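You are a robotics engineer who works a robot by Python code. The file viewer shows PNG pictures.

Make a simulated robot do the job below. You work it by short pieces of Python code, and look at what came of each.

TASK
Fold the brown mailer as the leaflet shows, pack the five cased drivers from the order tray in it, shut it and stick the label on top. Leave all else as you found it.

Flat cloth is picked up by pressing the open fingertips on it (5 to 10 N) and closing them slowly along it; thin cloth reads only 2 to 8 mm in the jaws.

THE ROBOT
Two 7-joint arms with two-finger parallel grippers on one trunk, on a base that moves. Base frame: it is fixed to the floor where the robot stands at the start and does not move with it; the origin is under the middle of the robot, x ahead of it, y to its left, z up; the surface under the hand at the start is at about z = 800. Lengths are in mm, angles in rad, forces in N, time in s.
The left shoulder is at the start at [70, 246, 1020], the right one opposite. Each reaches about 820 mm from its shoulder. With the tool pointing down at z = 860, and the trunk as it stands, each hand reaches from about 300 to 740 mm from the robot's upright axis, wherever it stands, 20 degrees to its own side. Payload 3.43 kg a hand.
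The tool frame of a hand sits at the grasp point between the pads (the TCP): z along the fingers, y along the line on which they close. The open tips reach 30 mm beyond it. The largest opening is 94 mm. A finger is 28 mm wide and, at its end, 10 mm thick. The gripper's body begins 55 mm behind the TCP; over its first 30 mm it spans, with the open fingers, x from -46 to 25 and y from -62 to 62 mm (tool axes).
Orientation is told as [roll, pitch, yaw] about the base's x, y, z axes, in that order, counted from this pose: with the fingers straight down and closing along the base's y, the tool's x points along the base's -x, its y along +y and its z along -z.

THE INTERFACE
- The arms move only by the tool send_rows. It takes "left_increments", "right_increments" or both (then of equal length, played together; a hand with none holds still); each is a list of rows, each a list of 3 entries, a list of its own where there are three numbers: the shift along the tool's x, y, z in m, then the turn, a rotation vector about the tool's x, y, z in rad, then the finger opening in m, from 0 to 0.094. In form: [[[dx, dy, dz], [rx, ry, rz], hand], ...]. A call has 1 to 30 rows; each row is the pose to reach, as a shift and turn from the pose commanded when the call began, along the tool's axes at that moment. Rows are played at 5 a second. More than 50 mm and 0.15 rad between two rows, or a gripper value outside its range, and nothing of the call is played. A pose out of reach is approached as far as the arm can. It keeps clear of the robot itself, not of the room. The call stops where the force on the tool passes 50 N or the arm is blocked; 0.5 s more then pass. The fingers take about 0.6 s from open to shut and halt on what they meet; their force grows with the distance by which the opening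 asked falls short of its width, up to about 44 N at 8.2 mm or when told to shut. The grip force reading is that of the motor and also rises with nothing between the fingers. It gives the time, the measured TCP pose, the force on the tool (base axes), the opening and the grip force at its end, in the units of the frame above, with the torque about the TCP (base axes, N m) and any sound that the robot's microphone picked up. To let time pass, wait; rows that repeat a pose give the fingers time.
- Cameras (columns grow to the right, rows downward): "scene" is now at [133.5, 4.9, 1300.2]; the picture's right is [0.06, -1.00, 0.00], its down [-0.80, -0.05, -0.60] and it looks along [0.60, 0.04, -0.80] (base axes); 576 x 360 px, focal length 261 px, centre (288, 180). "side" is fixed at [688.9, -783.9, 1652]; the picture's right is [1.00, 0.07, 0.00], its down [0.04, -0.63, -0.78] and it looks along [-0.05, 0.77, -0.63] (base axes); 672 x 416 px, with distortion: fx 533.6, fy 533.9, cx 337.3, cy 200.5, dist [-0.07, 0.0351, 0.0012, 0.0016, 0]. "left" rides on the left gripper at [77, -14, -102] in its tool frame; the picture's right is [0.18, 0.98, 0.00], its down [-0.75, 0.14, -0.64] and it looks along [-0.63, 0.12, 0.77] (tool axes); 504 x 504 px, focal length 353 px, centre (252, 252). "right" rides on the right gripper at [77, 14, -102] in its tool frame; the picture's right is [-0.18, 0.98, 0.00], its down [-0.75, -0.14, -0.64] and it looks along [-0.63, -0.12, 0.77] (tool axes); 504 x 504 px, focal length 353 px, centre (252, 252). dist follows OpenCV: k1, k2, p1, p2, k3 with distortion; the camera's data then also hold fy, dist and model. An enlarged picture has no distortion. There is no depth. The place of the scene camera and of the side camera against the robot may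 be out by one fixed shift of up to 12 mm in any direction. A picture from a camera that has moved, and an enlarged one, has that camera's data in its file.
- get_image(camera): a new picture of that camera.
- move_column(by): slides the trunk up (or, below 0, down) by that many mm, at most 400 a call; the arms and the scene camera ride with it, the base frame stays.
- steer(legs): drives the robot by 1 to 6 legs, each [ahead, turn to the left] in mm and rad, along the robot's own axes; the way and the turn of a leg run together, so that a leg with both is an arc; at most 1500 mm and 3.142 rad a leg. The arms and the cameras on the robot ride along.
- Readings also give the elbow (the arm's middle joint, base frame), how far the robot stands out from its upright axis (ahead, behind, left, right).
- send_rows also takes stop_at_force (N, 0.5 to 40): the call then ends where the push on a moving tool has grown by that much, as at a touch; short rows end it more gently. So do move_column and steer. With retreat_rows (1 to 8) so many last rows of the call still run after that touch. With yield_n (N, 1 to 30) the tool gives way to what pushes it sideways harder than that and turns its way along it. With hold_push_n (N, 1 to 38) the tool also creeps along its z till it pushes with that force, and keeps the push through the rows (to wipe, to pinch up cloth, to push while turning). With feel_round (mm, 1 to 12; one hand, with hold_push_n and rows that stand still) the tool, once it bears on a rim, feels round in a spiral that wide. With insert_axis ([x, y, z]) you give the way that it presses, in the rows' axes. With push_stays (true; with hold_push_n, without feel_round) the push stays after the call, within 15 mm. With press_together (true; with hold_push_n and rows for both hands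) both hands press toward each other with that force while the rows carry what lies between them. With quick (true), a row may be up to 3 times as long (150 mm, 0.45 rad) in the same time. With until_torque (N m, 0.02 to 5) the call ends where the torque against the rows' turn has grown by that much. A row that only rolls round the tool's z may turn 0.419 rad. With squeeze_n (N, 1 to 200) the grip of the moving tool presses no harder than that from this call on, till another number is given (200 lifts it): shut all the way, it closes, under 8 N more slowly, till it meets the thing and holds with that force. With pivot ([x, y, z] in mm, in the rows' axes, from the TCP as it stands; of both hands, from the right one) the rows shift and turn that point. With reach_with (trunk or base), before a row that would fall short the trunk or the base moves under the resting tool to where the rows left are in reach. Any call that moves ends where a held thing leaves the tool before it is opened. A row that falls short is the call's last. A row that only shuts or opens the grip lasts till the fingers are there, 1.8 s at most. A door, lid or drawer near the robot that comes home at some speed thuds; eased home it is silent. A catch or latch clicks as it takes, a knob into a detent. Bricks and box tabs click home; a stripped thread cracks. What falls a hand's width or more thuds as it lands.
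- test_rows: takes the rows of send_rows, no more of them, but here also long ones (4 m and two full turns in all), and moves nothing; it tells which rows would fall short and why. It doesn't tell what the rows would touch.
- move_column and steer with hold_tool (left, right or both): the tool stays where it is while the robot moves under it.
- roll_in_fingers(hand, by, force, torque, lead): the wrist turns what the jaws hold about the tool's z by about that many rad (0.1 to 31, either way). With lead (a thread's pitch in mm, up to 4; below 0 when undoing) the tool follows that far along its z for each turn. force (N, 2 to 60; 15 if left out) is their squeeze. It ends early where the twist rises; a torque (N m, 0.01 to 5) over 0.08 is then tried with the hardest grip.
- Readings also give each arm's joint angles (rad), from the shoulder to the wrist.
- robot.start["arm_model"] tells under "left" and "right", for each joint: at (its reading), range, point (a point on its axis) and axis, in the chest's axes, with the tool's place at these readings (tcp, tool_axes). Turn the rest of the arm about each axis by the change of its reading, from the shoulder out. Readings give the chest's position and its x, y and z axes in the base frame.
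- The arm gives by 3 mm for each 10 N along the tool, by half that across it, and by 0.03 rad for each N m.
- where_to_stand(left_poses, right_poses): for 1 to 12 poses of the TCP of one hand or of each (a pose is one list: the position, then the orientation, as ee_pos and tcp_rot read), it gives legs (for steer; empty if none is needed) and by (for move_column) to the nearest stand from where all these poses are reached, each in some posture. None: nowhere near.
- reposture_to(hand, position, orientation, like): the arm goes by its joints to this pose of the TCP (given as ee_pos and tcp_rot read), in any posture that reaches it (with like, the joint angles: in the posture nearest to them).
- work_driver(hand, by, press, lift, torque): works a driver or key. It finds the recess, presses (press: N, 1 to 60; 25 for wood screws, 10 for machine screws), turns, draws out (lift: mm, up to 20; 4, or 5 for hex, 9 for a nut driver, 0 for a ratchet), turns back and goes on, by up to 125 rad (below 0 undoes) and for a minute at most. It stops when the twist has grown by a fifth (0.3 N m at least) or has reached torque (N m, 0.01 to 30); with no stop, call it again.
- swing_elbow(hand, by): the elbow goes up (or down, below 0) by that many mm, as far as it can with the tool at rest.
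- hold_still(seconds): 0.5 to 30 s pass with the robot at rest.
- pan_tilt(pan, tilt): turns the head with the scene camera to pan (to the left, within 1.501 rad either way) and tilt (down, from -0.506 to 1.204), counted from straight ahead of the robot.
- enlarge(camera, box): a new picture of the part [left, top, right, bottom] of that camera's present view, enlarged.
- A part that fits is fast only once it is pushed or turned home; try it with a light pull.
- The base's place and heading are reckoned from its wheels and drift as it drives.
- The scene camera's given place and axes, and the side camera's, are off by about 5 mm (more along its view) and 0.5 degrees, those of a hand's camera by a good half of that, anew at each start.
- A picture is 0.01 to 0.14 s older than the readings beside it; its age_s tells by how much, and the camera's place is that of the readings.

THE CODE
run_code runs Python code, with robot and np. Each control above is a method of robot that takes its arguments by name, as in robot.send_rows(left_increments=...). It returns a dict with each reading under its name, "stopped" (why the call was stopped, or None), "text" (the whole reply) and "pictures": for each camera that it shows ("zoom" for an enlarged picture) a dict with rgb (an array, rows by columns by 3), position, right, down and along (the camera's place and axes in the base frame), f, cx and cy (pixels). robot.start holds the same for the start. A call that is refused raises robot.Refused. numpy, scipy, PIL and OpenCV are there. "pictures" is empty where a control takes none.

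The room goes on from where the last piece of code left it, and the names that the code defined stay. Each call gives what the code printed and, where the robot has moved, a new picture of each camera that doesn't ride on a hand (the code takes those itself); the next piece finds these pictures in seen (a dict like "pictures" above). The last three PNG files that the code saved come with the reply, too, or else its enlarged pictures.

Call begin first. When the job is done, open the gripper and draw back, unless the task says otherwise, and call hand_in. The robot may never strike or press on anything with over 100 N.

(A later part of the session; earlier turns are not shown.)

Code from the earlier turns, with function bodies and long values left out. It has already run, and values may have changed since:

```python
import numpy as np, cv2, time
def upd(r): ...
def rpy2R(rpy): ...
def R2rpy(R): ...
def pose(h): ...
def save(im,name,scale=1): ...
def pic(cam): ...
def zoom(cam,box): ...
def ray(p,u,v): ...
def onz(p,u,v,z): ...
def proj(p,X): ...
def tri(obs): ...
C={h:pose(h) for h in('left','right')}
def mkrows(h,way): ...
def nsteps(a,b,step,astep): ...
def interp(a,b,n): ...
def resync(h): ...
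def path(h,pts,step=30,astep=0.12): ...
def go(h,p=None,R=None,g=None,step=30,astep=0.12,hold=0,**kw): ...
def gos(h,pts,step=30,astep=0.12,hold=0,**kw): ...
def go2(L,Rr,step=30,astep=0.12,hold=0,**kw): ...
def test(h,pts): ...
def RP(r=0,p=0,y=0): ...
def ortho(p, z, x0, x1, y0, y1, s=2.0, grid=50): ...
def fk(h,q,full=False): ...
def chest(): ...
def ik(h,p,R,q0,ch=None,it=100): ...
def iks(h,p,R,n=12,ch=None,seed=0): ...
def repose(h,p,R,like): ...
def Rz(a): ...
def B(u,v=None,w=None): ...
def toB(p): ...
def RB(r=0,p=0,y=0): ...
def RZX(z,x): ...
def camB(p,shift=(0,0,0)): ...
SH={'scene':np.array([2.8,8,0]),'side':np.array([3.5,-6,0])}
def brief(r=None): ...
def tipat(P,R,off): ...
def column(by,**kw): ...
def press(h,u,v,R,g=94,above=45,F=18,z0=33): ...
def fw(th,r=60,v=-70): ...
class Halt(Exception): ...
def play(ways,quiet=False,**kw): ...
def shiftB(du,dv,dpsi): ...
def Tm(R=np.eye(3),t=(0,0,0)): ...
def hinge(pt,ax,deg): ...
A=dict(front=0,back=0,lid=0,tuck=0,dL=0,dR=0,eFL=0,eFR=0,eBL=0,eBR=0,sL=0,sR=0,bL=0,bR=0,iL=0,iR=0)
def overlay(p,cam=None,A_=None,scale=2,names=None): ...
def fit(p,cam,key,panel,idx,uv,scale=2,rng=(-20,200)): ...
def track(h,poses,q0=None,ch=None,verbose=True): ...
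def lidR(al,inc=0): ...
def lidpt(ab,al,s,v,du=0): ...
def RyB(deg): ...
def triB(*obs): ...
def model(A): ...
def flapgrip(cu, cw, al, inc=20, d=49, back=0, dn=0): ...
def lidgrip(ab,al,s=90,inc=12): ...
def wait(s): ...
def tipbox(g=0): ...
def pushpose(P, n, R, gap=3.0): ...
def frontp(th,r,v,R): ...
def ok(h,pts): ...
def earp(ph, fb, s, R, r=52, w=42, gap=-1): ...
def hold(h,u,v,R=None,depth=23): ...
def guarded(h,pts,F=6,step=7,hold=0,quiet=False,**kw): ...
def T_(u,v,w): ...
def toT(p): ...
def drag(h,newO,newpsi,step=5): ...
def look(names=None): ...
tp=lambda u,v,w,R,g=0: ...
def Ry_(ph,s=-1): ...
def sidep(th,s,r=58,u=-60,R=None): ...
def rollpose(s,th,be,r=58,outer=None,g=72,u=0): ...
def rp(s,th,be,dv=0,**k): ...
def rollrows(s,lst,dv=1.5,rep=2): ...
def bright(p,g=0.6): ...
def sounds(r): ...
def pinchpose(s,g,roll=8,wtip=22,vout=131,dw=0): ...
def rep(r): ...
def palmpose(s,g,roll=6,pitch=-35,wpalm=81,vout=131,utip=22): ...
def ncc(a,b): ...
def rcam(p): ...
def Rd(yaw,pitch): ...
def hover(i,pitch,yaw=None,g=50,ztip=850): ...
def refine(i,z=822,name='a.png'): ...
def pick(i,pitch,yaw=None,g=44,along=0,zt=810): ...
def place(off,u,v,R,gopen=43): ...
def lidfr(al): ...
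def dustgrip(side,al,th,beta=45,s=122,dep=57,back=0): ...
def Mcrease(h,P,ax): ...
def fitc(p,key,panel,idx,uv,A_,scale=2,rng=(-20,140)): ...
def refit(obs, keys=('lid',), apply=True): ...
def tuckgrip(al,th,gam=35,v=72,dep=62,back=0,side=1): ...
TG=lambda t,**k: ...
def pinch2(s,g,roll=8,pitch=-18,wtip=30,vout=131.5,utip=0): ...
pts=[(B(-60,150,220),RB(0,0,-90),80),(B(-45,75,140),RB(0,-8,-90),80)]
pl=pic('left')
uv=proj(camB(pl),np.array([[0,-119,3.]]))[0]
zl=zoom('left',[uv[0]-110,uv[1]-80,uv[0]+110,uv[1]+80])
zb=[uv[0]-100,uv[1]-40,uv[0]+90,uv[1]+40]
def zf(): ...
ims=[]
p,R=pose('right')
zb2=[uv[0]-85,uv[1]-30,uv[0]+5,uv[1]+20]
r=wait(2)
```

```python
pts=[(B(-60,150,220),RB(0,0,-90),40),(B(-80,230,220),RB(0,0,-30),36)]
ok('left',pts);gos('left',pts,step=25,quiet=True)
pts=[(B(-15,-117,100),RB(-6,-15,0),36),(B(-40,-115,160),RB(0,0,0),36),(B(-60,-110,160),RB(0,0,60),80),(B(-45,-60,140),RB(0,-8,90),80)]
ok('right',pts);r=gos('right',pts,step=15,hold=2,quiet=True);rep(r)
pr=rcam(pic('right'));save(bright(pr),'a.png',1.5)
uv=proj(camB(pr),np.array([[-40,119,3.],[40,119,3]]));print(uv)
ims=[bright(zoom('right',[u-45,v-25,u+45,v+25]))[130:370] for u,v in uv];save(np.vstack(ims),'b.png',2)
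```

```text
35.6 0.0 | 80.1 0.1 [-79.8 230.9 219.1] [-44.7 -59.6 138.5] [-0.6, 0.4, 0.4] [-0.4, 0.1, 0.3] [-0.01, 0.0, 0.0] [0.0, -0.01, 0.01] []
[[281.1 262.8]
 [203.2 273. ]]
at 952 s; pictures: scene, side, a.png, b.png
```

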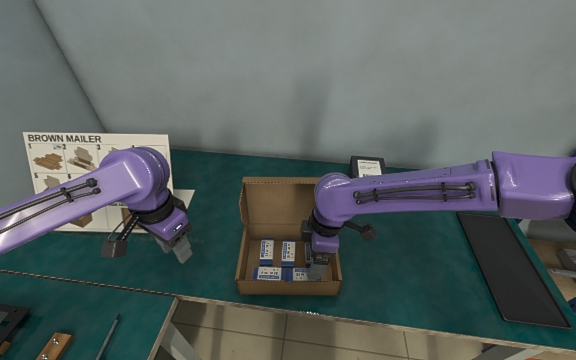

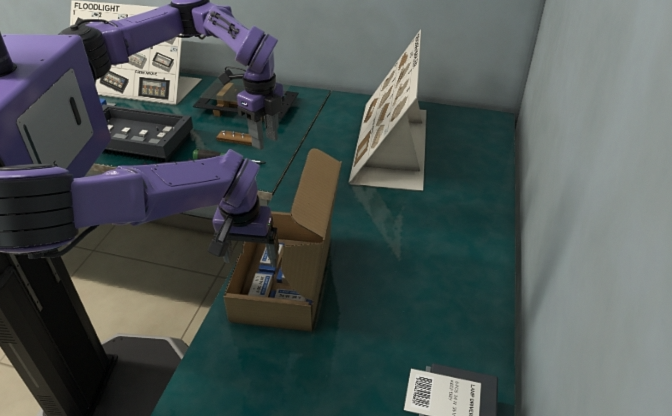

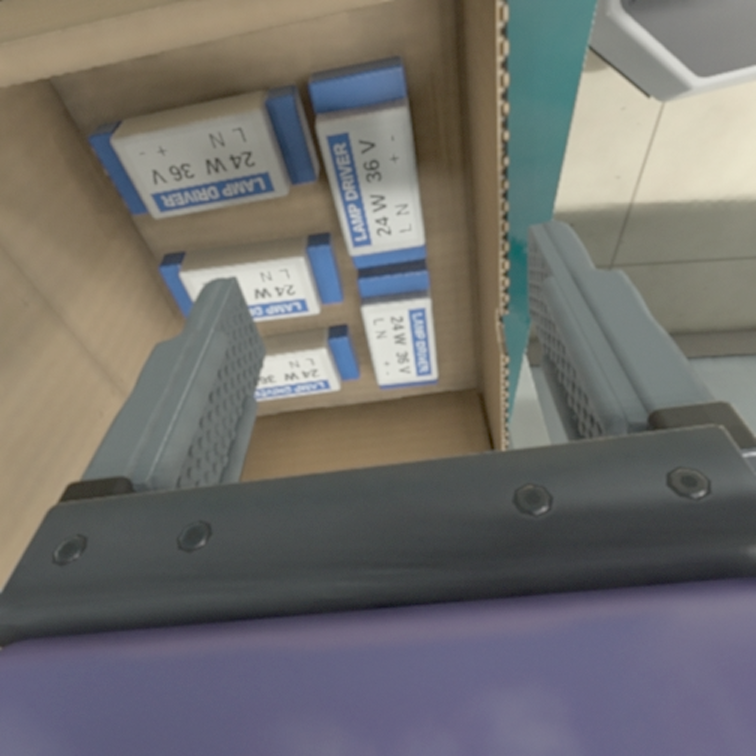

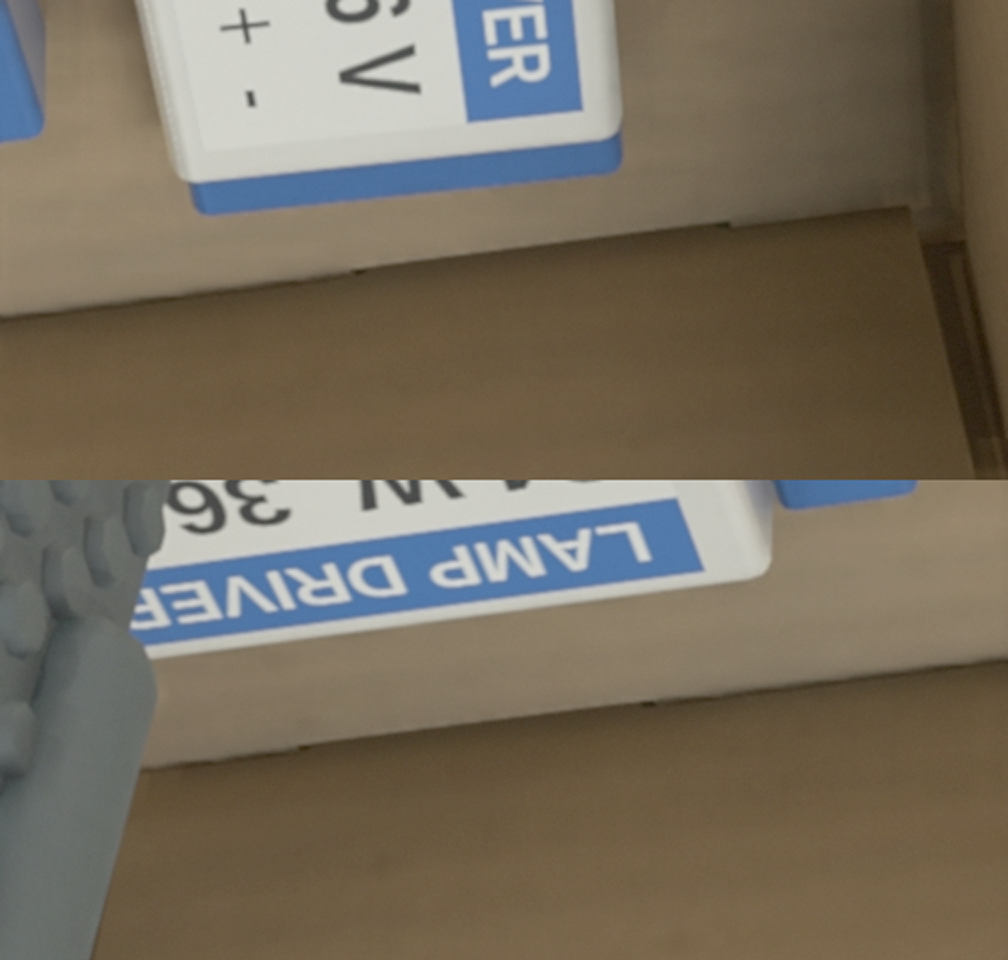

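```python
pts=[(B(-50,-70,165),RB(0,-8,90),80),(B(-30,-120,150),RB(0,-8,90),80)]
ok('right',pts);gos('right',pts,step=20,quiet=True)
pp=palmpose(1,32,wpalm=100,vout=134);mid=(B(-20,119,100),RB(6,-20,0),32)
pts=[(B(-50,124,165),RB(0,-10,0),32),mid,pp]
ok('left',pts+[palmpose(1,32,wpalm=72,vout=133)])
gos('left',pts[:1],quiet=True);guarded('left',pts[1:],F=4,step=8,quiet=True)
r=gos('left',[palmpose(1,32,wpalm=74,vout=133)],step=3,stop_at_force=4);rep(r)
p,R=pose('left');print('palm edge',toB(p+R@[25,0,-55]))
for d in(4,7):
    r=go('left',p+[0,0,-d],R,step=2,hold=3,quiet=True);rep(r)
r=go('left',p+[0,0,20],R,step=5,hold=2,quiet=True);rep(r)
pr=rcam(pic('right'));uv=proj(camB(pr),np.array([[-40,119,3.],[40,119,3]]));print(uv)
ims=[bright(zoom('right',[u-45,v-25,u+45,v+25]))[130:370] for u,v in uv];save(np.vstack(ims),'b.png',2)
```

```text
L box=[  5.7 120.3  45.6] rpyB=[  6.9 -34.6  -4.2] F=[-0.5  1.1  1.8] w=31.7 gf=0.0
R box=[ -32.4 -121.1  149.7] rpyB=[-0.3 -8.3 90.2] F=[-0.5  0.6  0.6] w=80.1 gf=0.0
  >> stops so far: 1, the hardest at 52 N
  >> stopped in row 9 (left hand): the force on the tool changed by as much as was asked; the commanded pose now lies on the row's line, as far along as the tool got
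31.7 0.0 | 80.1 0.0 [  5.7 120.3  45.6] [ -32.4 -121.1  149.7] [-0.4, 1.1, 1.8] [-0.5, 0.6, 0.6] [-0.02, 0.05, -0.03] [0.0, -0.02, -0.01] []
palm edge [-46.2 117.4  76.3]
31.7 0.1 | 80.1 0.0 [  4.6 119.9  45.7] [ -32.1 -120.7  149.3] [-0.6, 0.2, 7.8] [-0.9, -0.9, 0.4] [-0.03, 0.39, 0.02] [0.0, 0.01, -0.01] []
31.7 0.1 | 80.1 0.0 [  3.8 119.4  44.1] [ -32.  -120.8  149.3] [1.4, 0.5, 11.0] [0.0, -0.5, -0.1] [0.01, 0.66, 0.02] [-0.03, -0.03, -0.01] []
31.7 0.1 | 80.1 0.0 [  4.5 118.9  67.1] [ -30.3 -121.3  148.3] [0.6, -0.6, -0.1] [-0.5, -0.6, 0.0] [-0.01, -0.01, -0.01] [0.01, -0.02, -0.01] []
[[298.  287.7]
 [229.4 296.1]]
at 966 s; pictures: scene, side, b.png
```

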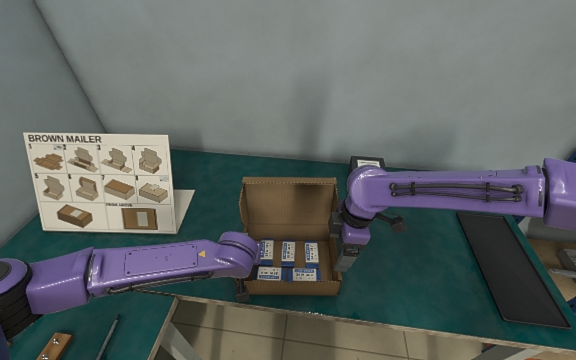

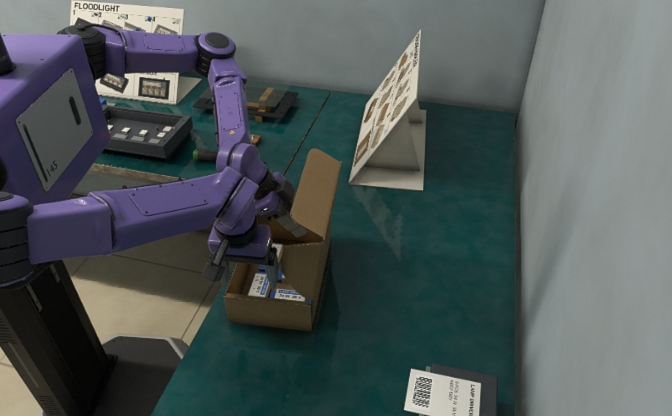

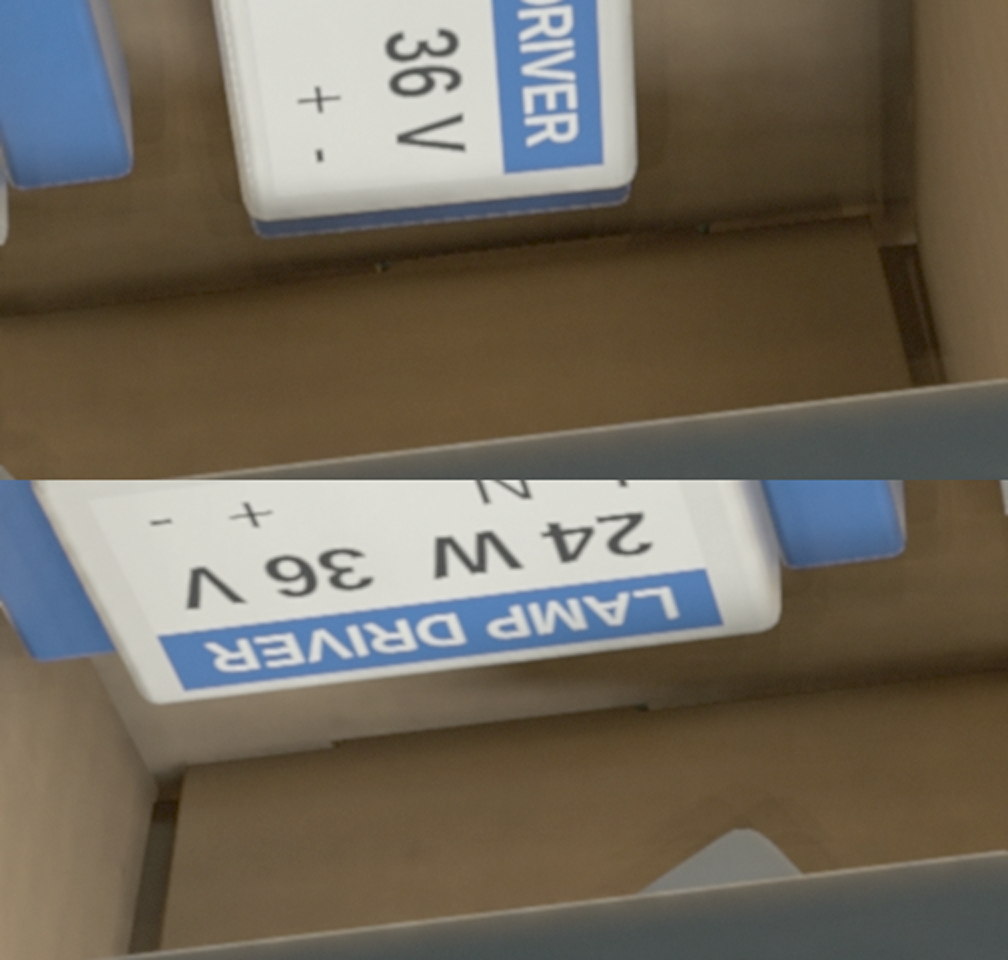

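```python
pts=[(B(-20,119,105),RB(6,-20,0),32),(B(-60,135,170),RB(0,-10,0)),(B(-30,260,200),RB(0,0,-45))]
ok('left',pts);gos('left',pts,step=15,quiet=True)
pts=[(B(-60,-200,230),RB(0,0,90),94)];ok('right',pts);gos('right',pts,quiet=True)
s0=zoom('side',[180,120,400,350]);s1=zoom('scene',[190,140,400,310])
save(overlay(s0,'side'),'a.png',1);save(overlay(s1,'scene'),'b.png',1);print(A)
```

```text
{'front': 89, 'back': 90, 'lid': np.float64(-9.001466782434395), 'tuck': 65.5, 'dL': 88, 'dR': 88.5, 'eFL': 90, 'eFR': 90, 'eBL': 90, 'eBR': 90, 'sL': 90, 'sR': 90, 'bL': 90, 'bR': 90, 'iL': 90, 'iR': 90}
at 972 s; pictures: scene, side, a.png, b.png
```

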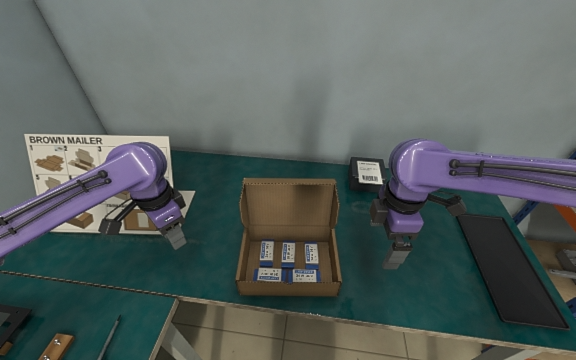

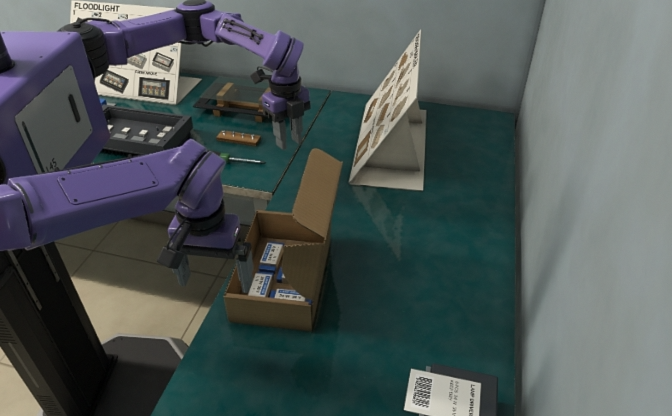

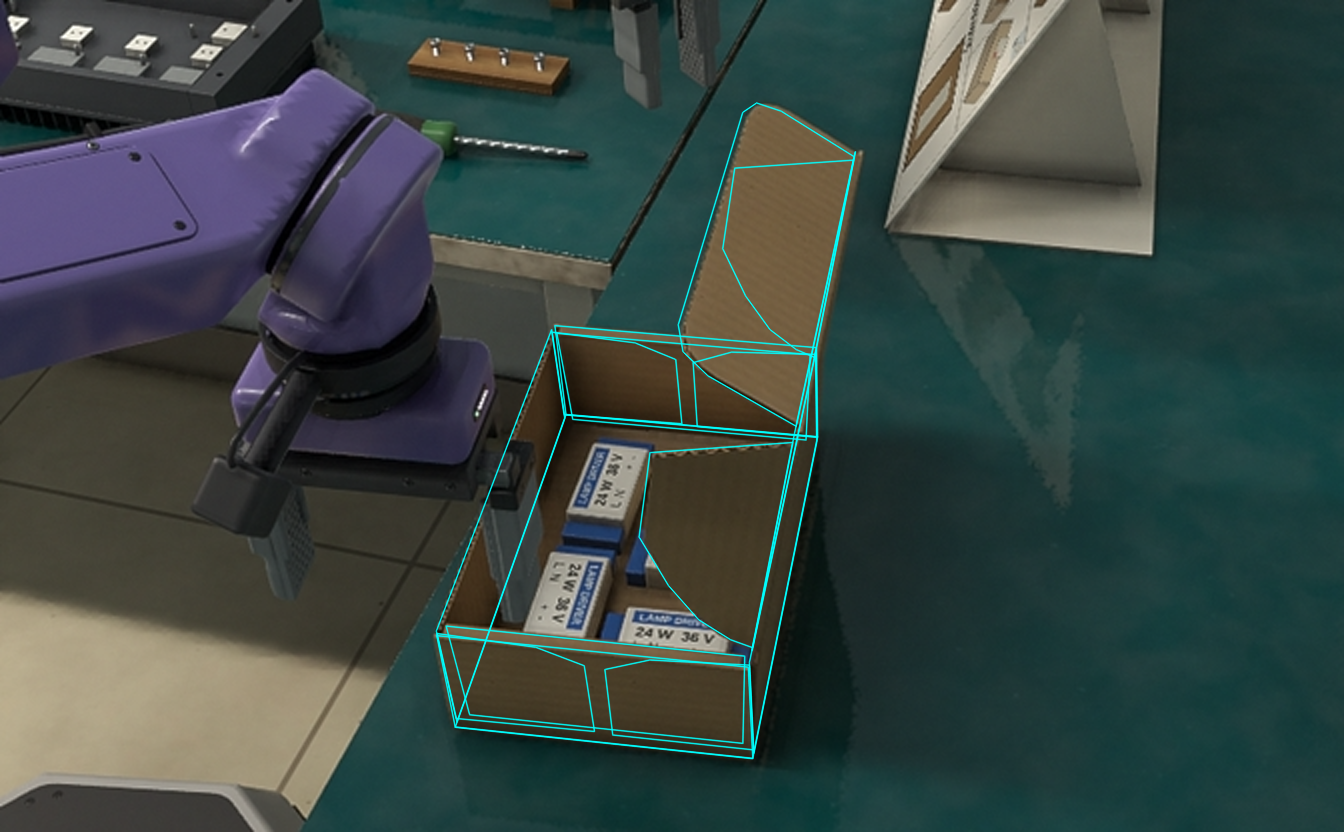

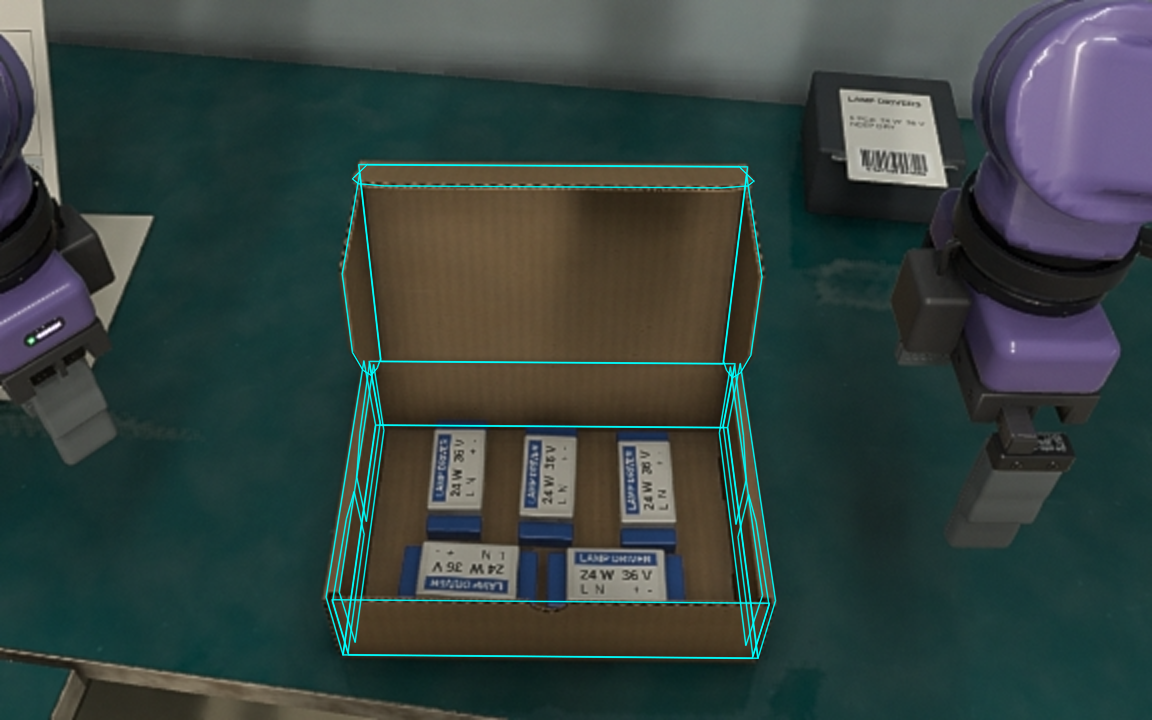

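```python
shiftB(0.8,-0.5,-0.2);A['lid']=-9.6
OFF=2.5
def Kp(ph): a=np.radians(ph);return np.array([83-160.5*np.cos(a),77+160.5*np.sin(a)])
def Plid(ph,c): a=np.radians(ph);return Kp(ph)+c*np.array([np.cos(a),-np.sin(a)])+OFF*np.array([np.sin(a),np.cos(a)])
def Ptuck(ph,th,c): a=np.radians(ph-th);return Kp(ph)+c*np.array([-np.cos(a),np.sin(a)])+OFF*np.array([np.sin(a),np.cos(a)])
def vpose(P,tilt,g,v=0):
    # P: (u,w) of the back finger's inner tip edge
    a=np.radians(tilt);z=np.array([np.sin(a),-np.cos(a)]);y=np.array([np.cos(a),np.sin(a)])
    c=np.array(P)-y*g/2-z*30
    return B(c[0],v,c[1]),RZX([z[0],0,z[1]],[0,-1,0]),g
cof=lambda ph:np.interp(ph,[30,47,90],[36,27,17])
VV=-5
pre=[(B(20,-150,335),),vpose((122,305),0,94,VV)]
dn=[vpose((122,222),0,94,VV)]
arc=[vpose((Kp(ph)[0]+OFF,221),0,94,VV) for ph in(100,95)]+[vpose(Plid(ph,cof(ph)),0,94,VV) for ph in np.arange(90,61,-4)]
ok('right',pre+dn+arc)
gos('right',pre,quiet=True,hold=1)
guarded('right',dn,F=3,step=10,quiet=True)
a=pic('right')['rgb']
guarded('right',arc,F=6,step=8,hold=2)
s0=zoom('side',[180,120,400,350]);s1=zoom('scene',[190,140,400,310])
save(np.hstack([a,pic('right')['rgb']]),'c.png',1.3)
save(overlay(s0,'side',{**A,'lid':28}),'a.png',.8);save(overlay(s1,'scene',{**A,'lid':28}),'b.png',1)
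```

```text
L box=[-33.6 260.6 201.6] rpyB=[  0.1  -0.2 -44.2] F=[ 0.3 -0.7  0.1] w=31.7 gf=0.0
R box=[-24.7  -3.1 229.4] rpyB=[-0.1  0.1 89.8] F=[2.1 0.7 2. ] w=94.2 gf=0.8
  >> stops so far: 1, the hardest at 52 N
at 984 s; pictures: scene, side, c.png, a.png, b.png
```

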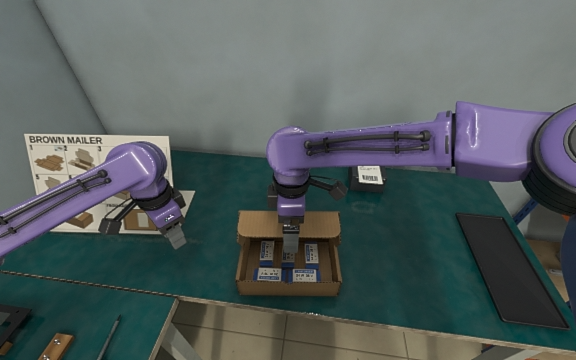

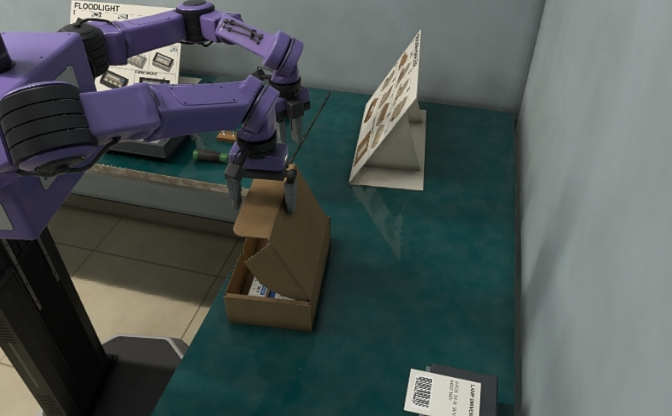

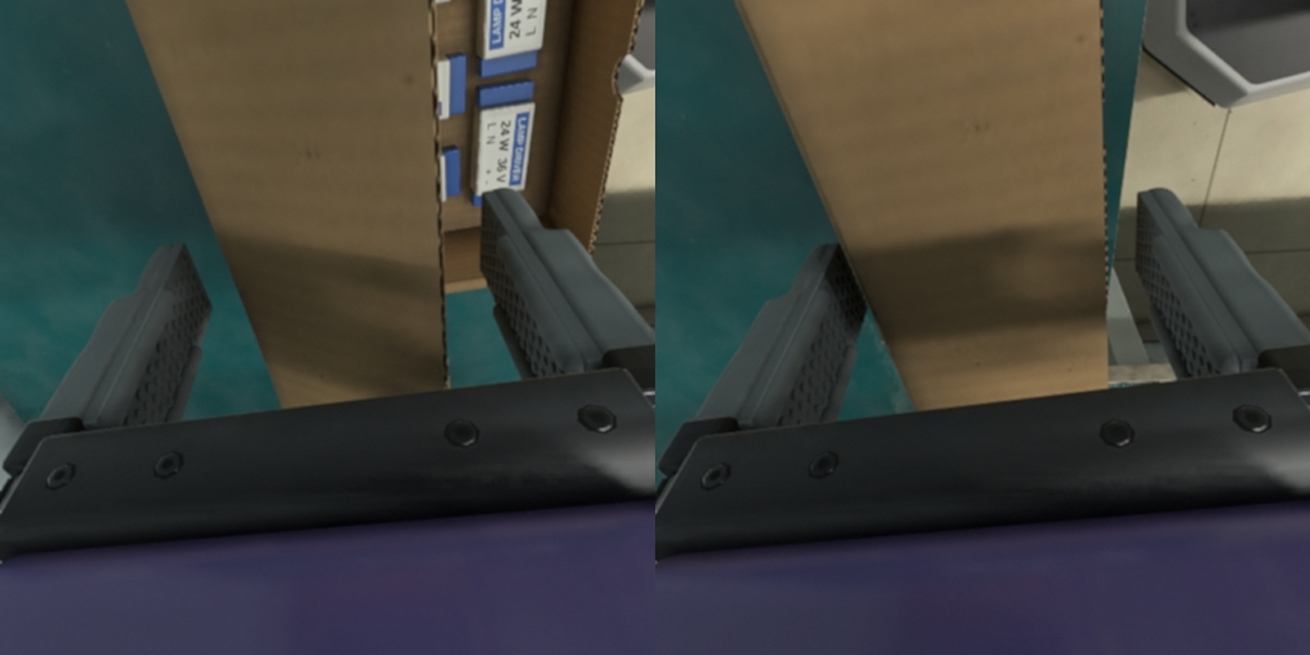

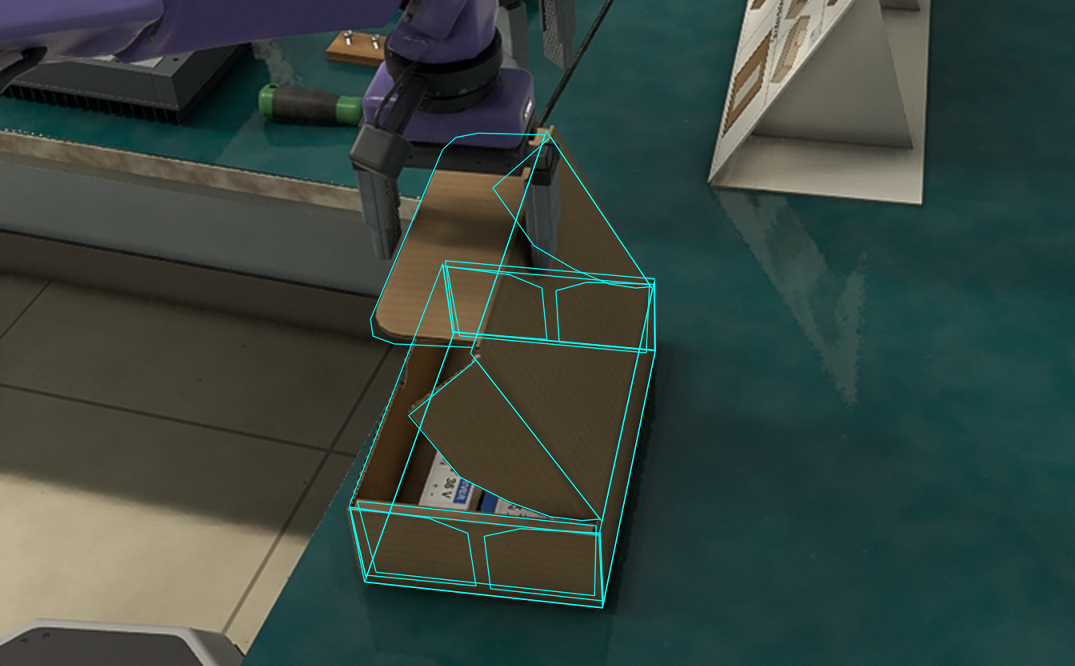

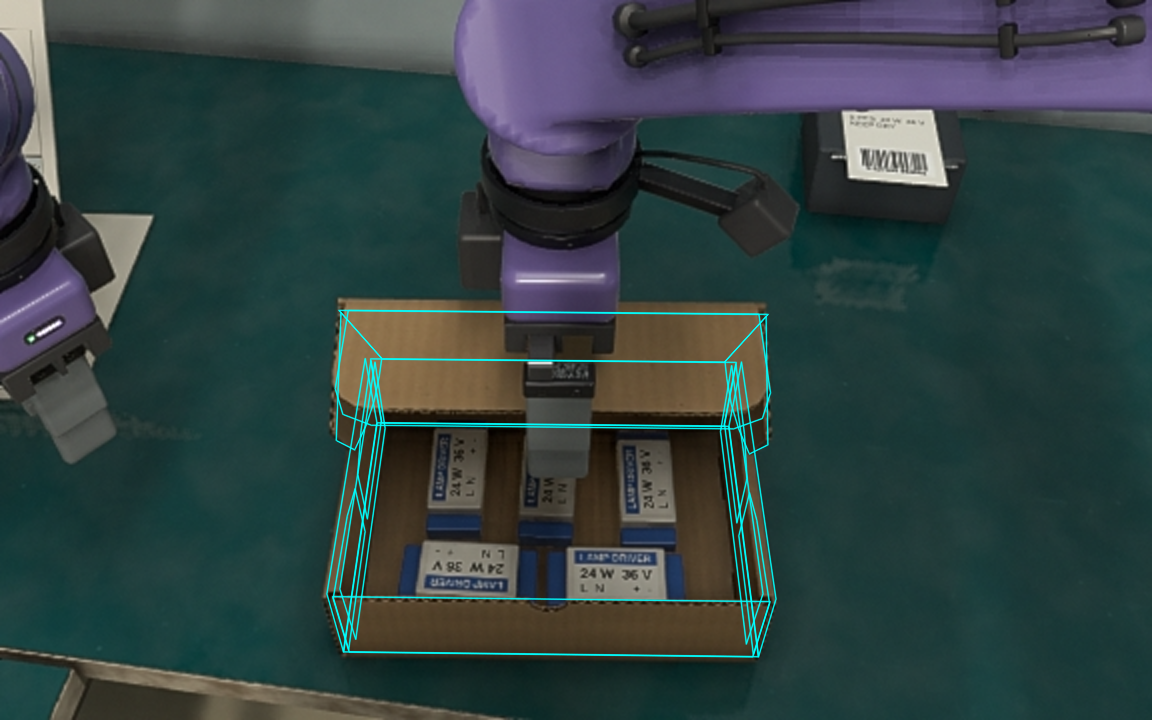

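```python
for seg in((60,58,56,54),(52,50,48,46)):
    guarded('right',[vpose(Plid(ph,cof(ph)),0,94,VV) for ph in seg],F=4,step=8,hold=2)
s0=zoom('side',[200,190,350,340]);s1=zoom('scene',[220,210,360,305])
save(pic('right')['rgb'],'c.png',1.3)
save(s0,'a.png',1.6);save(bright(s1),'b.png',2)
```

```text
L box=[-33.5 260.8 201.5] rpyB=[  0.1  -0.2 -44.2] F=[ 0.2 -0.2  0. ] w=31.7 gf=0.1
R box=[-38.7  -4.8 217.8] rpyB=[-0.3  0.  90. ] F=[2.4 0.6 1.4] w=94.2 gf=0.9
  >> stops so far: 1, the hardest at 52 N
L box=[-33.5 260.6 201.6] rpyB=[  0.1  -0.2 -44.2] F=[ 0.4 -1.  -0.4] w=31.7 gf=0.0
R box=[-53.   -5.5 204.6] rpyB=[-0.3  0.  90. ] F=[1.8 0.  0.5] w=94.2 gf=0.5
  >> stops so far: 1, the hardest at 52 N
at 987 s; pictures: scene, side, c.png, a.png, b.png
```

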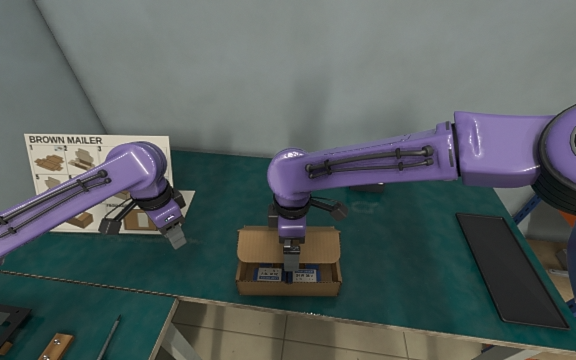

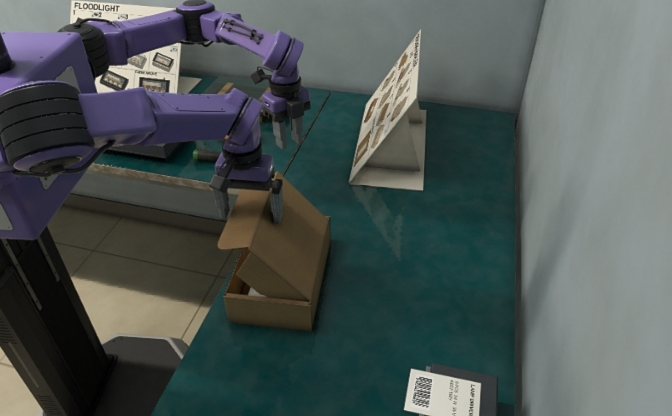

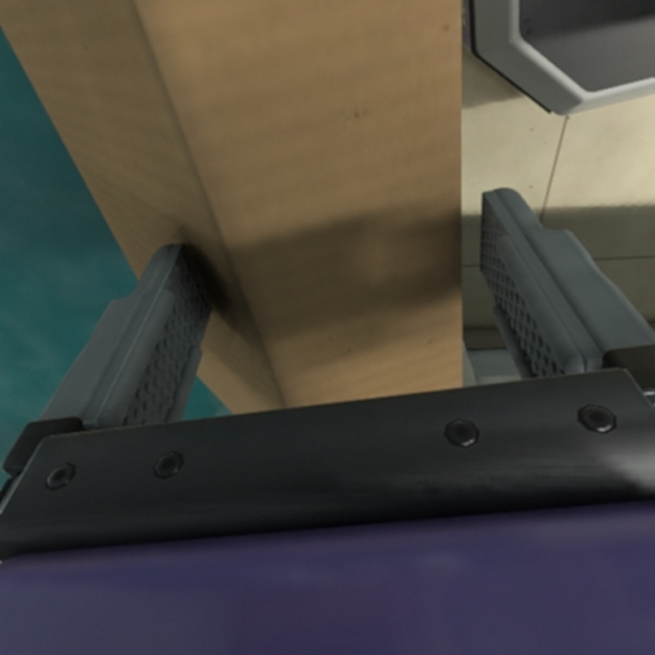

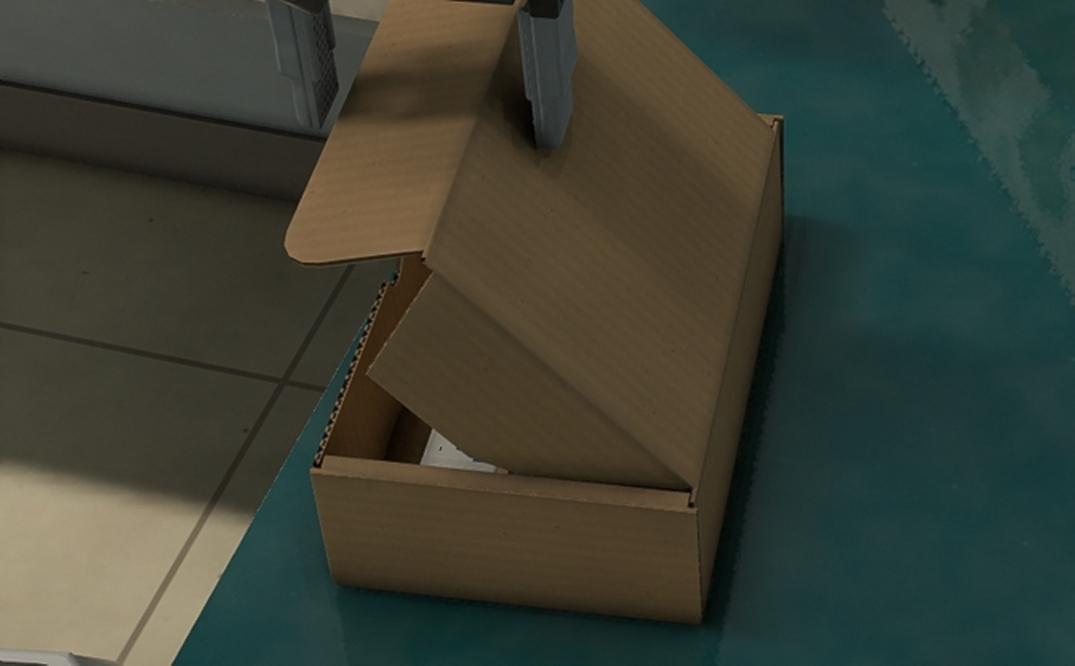

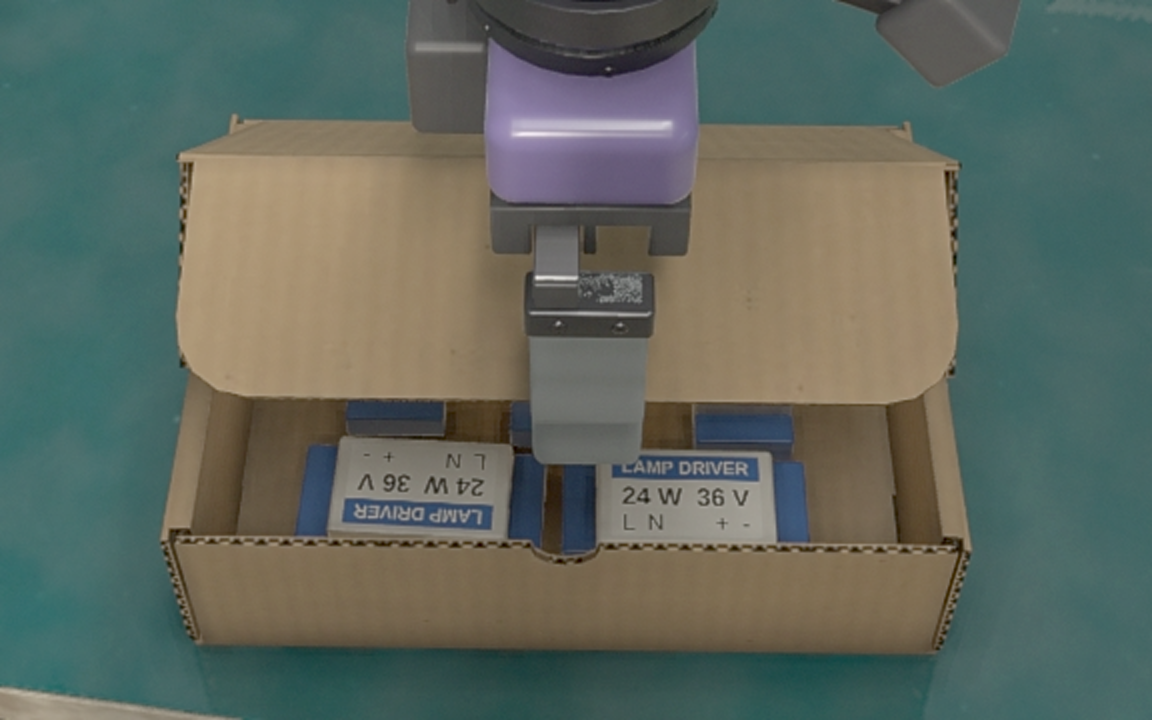

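```python
guarded('right',[vpose(Plid(ph,cof(ph)),0,94,VV) for ph in np.arange(44,29,-2)],F=4,step=8,hold=2)
Rb=RZX([0,-np.sin(np.radians(30)),-np.cos(np.radians(30))],[0,np.cos(np.radians(30)),-np.sin(np.radians(30))])
br=lambda u,v=8,w=58:(tipat(B(u,v,w),Rb,[0,0,30]),Rb,0)
pts=[(B(40,240,190),RB(0,-10,-80),0),br(115,150,120)]
ok('left',pts+[br(115,8,110),br(112),br(98)])
gos('left',pts,step=25,hold=1,squeeze_n=200)
save(bright(pic('left')),'c.png',1.5)
s0=zoom('side',[180,150,380,350]);s1=zoom('scene',[220,210,360,305])
save(overlay(s0,'side',{**A,'lid':59}),'a.png',.8);save(overlay(s1,'scene',{**A,'lid':59}),'b.png',1)
```

```text
L box=[-33.8 260.6 201.8] rpyB=[  0.2  -0.2 -44.2] F=[-0.8 -0.4  0. ] w=31.7 gf=0.0
R box=[-70.1  -4.4 172.5] rpyB=[-0.3 -0.1 89.8] F=[0.7 1.  3. ] w=94.1 gf=0.6
  >> stops so far: 1, the hardest at 52 N
L box=[115.  165.7 146.5] rpyB=[  0.1 -29.9 -89.5] F=[ 0.5 -0.3 -0.2] w=0.1 gf=33.6
R box=[-69.7  -4.5 172.1] rpyB=[-0.3 -0.1 89.8] F=[0.5 0.3 1.5] w=94.2 gf=0.3
  >> stops so far: 1, the hardest at 52 N
at 992 s; pictures: scene, side, c.png, a.png, b.png
```

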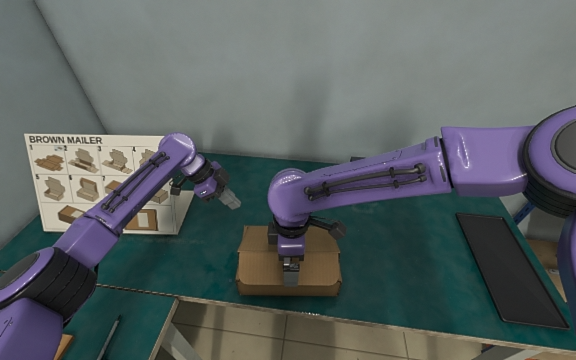

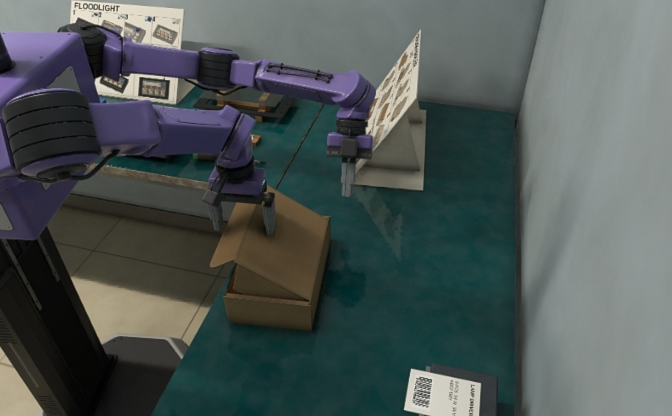

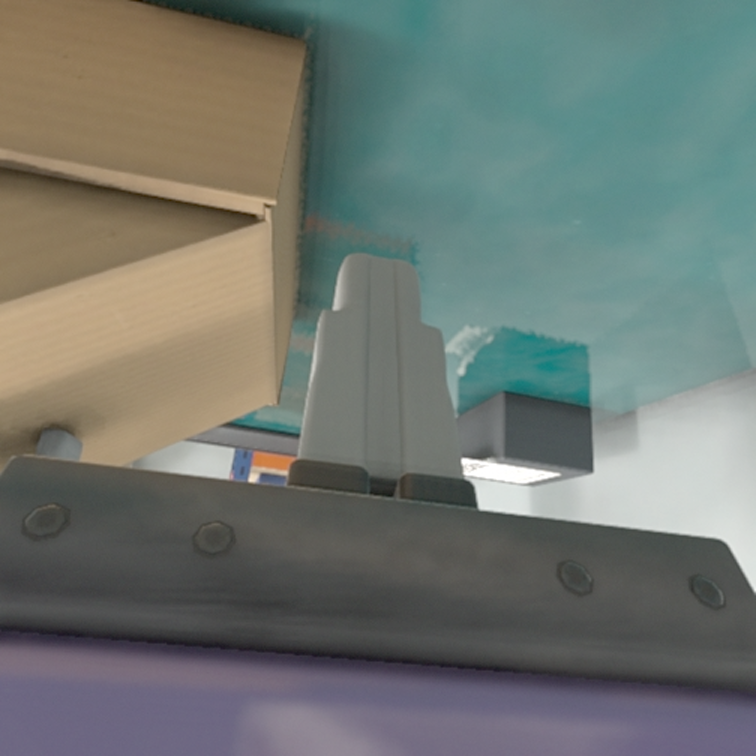

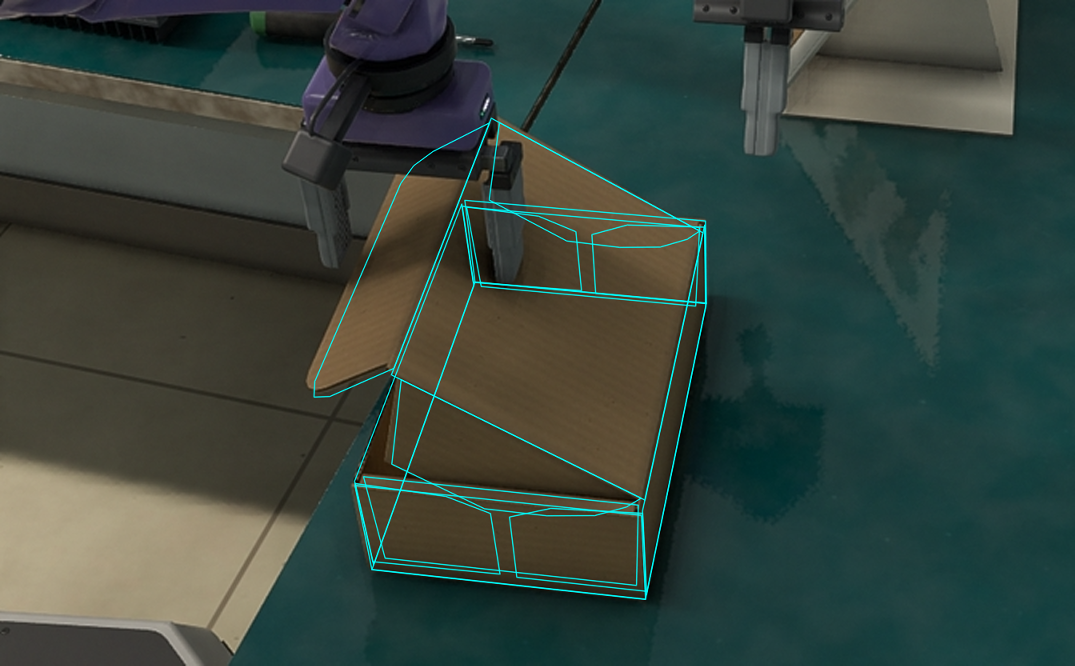

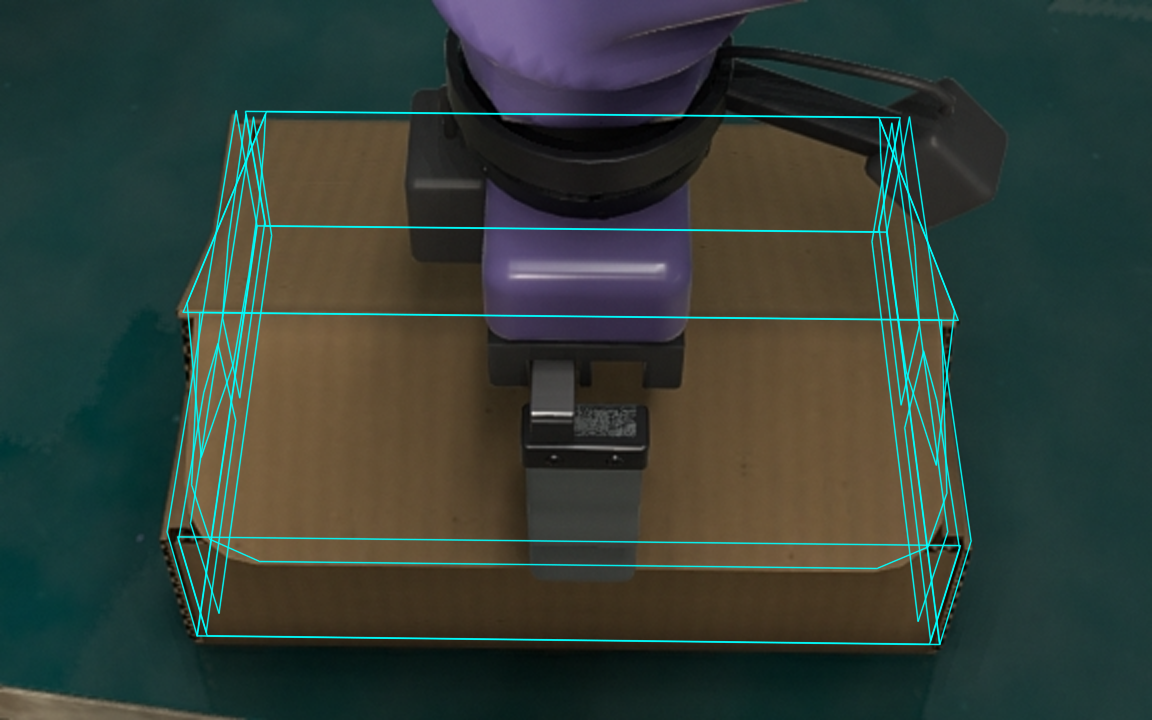

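```python
shiftB(-1.5,0,0)
guarded('left',[br(115,8,110),br(112,8,56),br(103,8,56)],F=3,step=12,hold=2)
save(bright(pic('left')),'c.png',1.5)
s0=zoom('side',[250,190,370,320]);save(s0,'a.png',1.6)
```

```text
L box=[101.6  22.3  83.1] rpyB=[  0.1 -29.8 -89.5] F=[-0.2 -0.6 -0.3] w=0.1 gf=34.2
R box=[-68.3  -4.5 172. ] rpyB=[-0.3 -0.1 89.8] F=[-0.2  0.3  1.2] w=94.1 gf=0.1
  >> stops so far: 1, the hardest at 52 N
at 1000 s; pictures: scene, side, c.png, a.png
```

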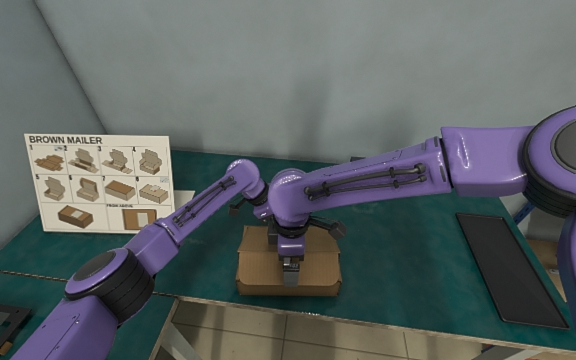

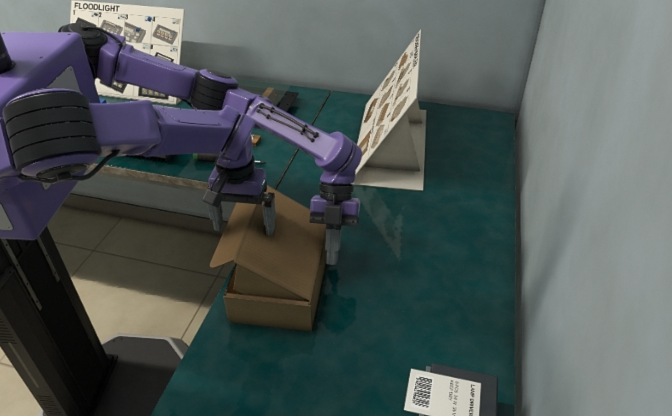

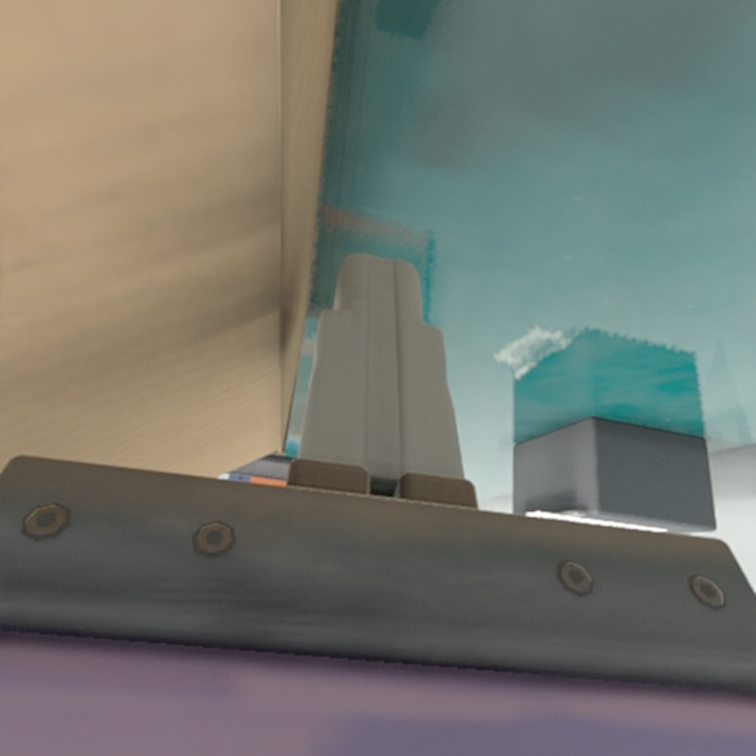

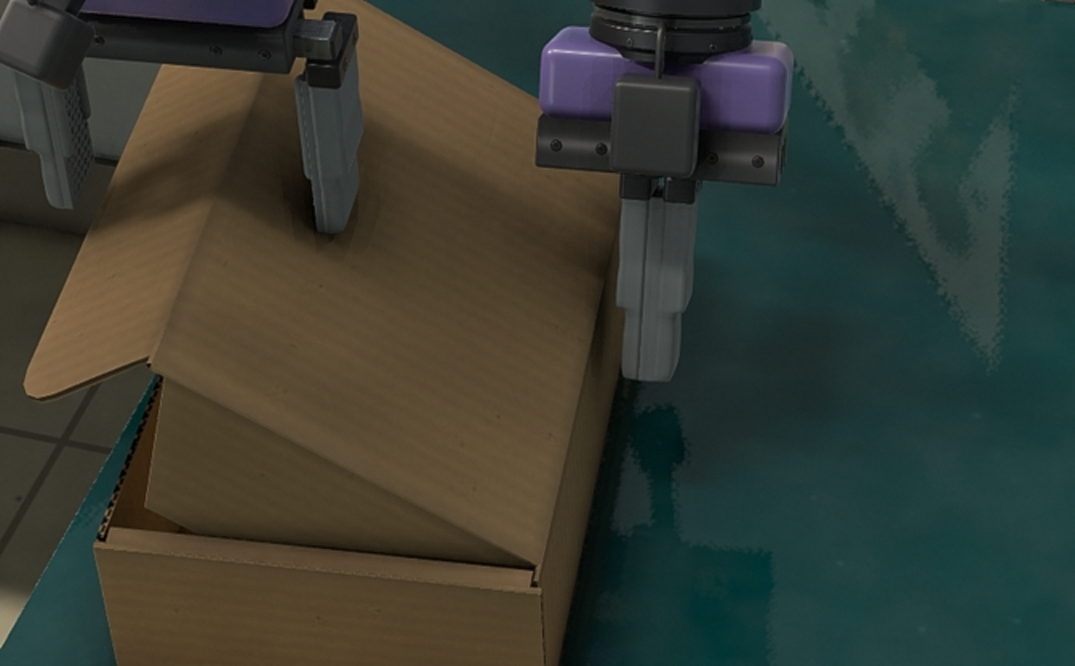

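```python
pl=pic('left');im=overlay(pl,None,{**A,'lid':59},names=['back','lid'])
p,R=pose('left')
for pts in ([[14,y,30] for y in(-10,0,10)],[[14,y,8] for y in(-15,0,15)]):
    for u,v in proj(pl,np.array([p+R@x for x in pts]))*2: cv2.circle(im,(int(u),int(v)),3,(255,0,0),-1)
save(im,'a.png',1)
s0=zoom('side',[250,190,370,320]);im=overlay(s0,'side',{**A,'lid':59},names=['back','lid']);q=camB(s0,SH['side'])
for pts in ([[-14,y,30] for y in(-10,0,10)],[[-14,y,8] for y in(-15,0,15)]):
    for u,v in proj(q,np.array([toB(p+R@x) for x in pts]))*2: cv2.circle(im,(int(u),int(v)),3,(255,0,0),-1)
save(im,'b.png',.8)
```

```text
at 1000 s; pictures: a.png, b.png
```

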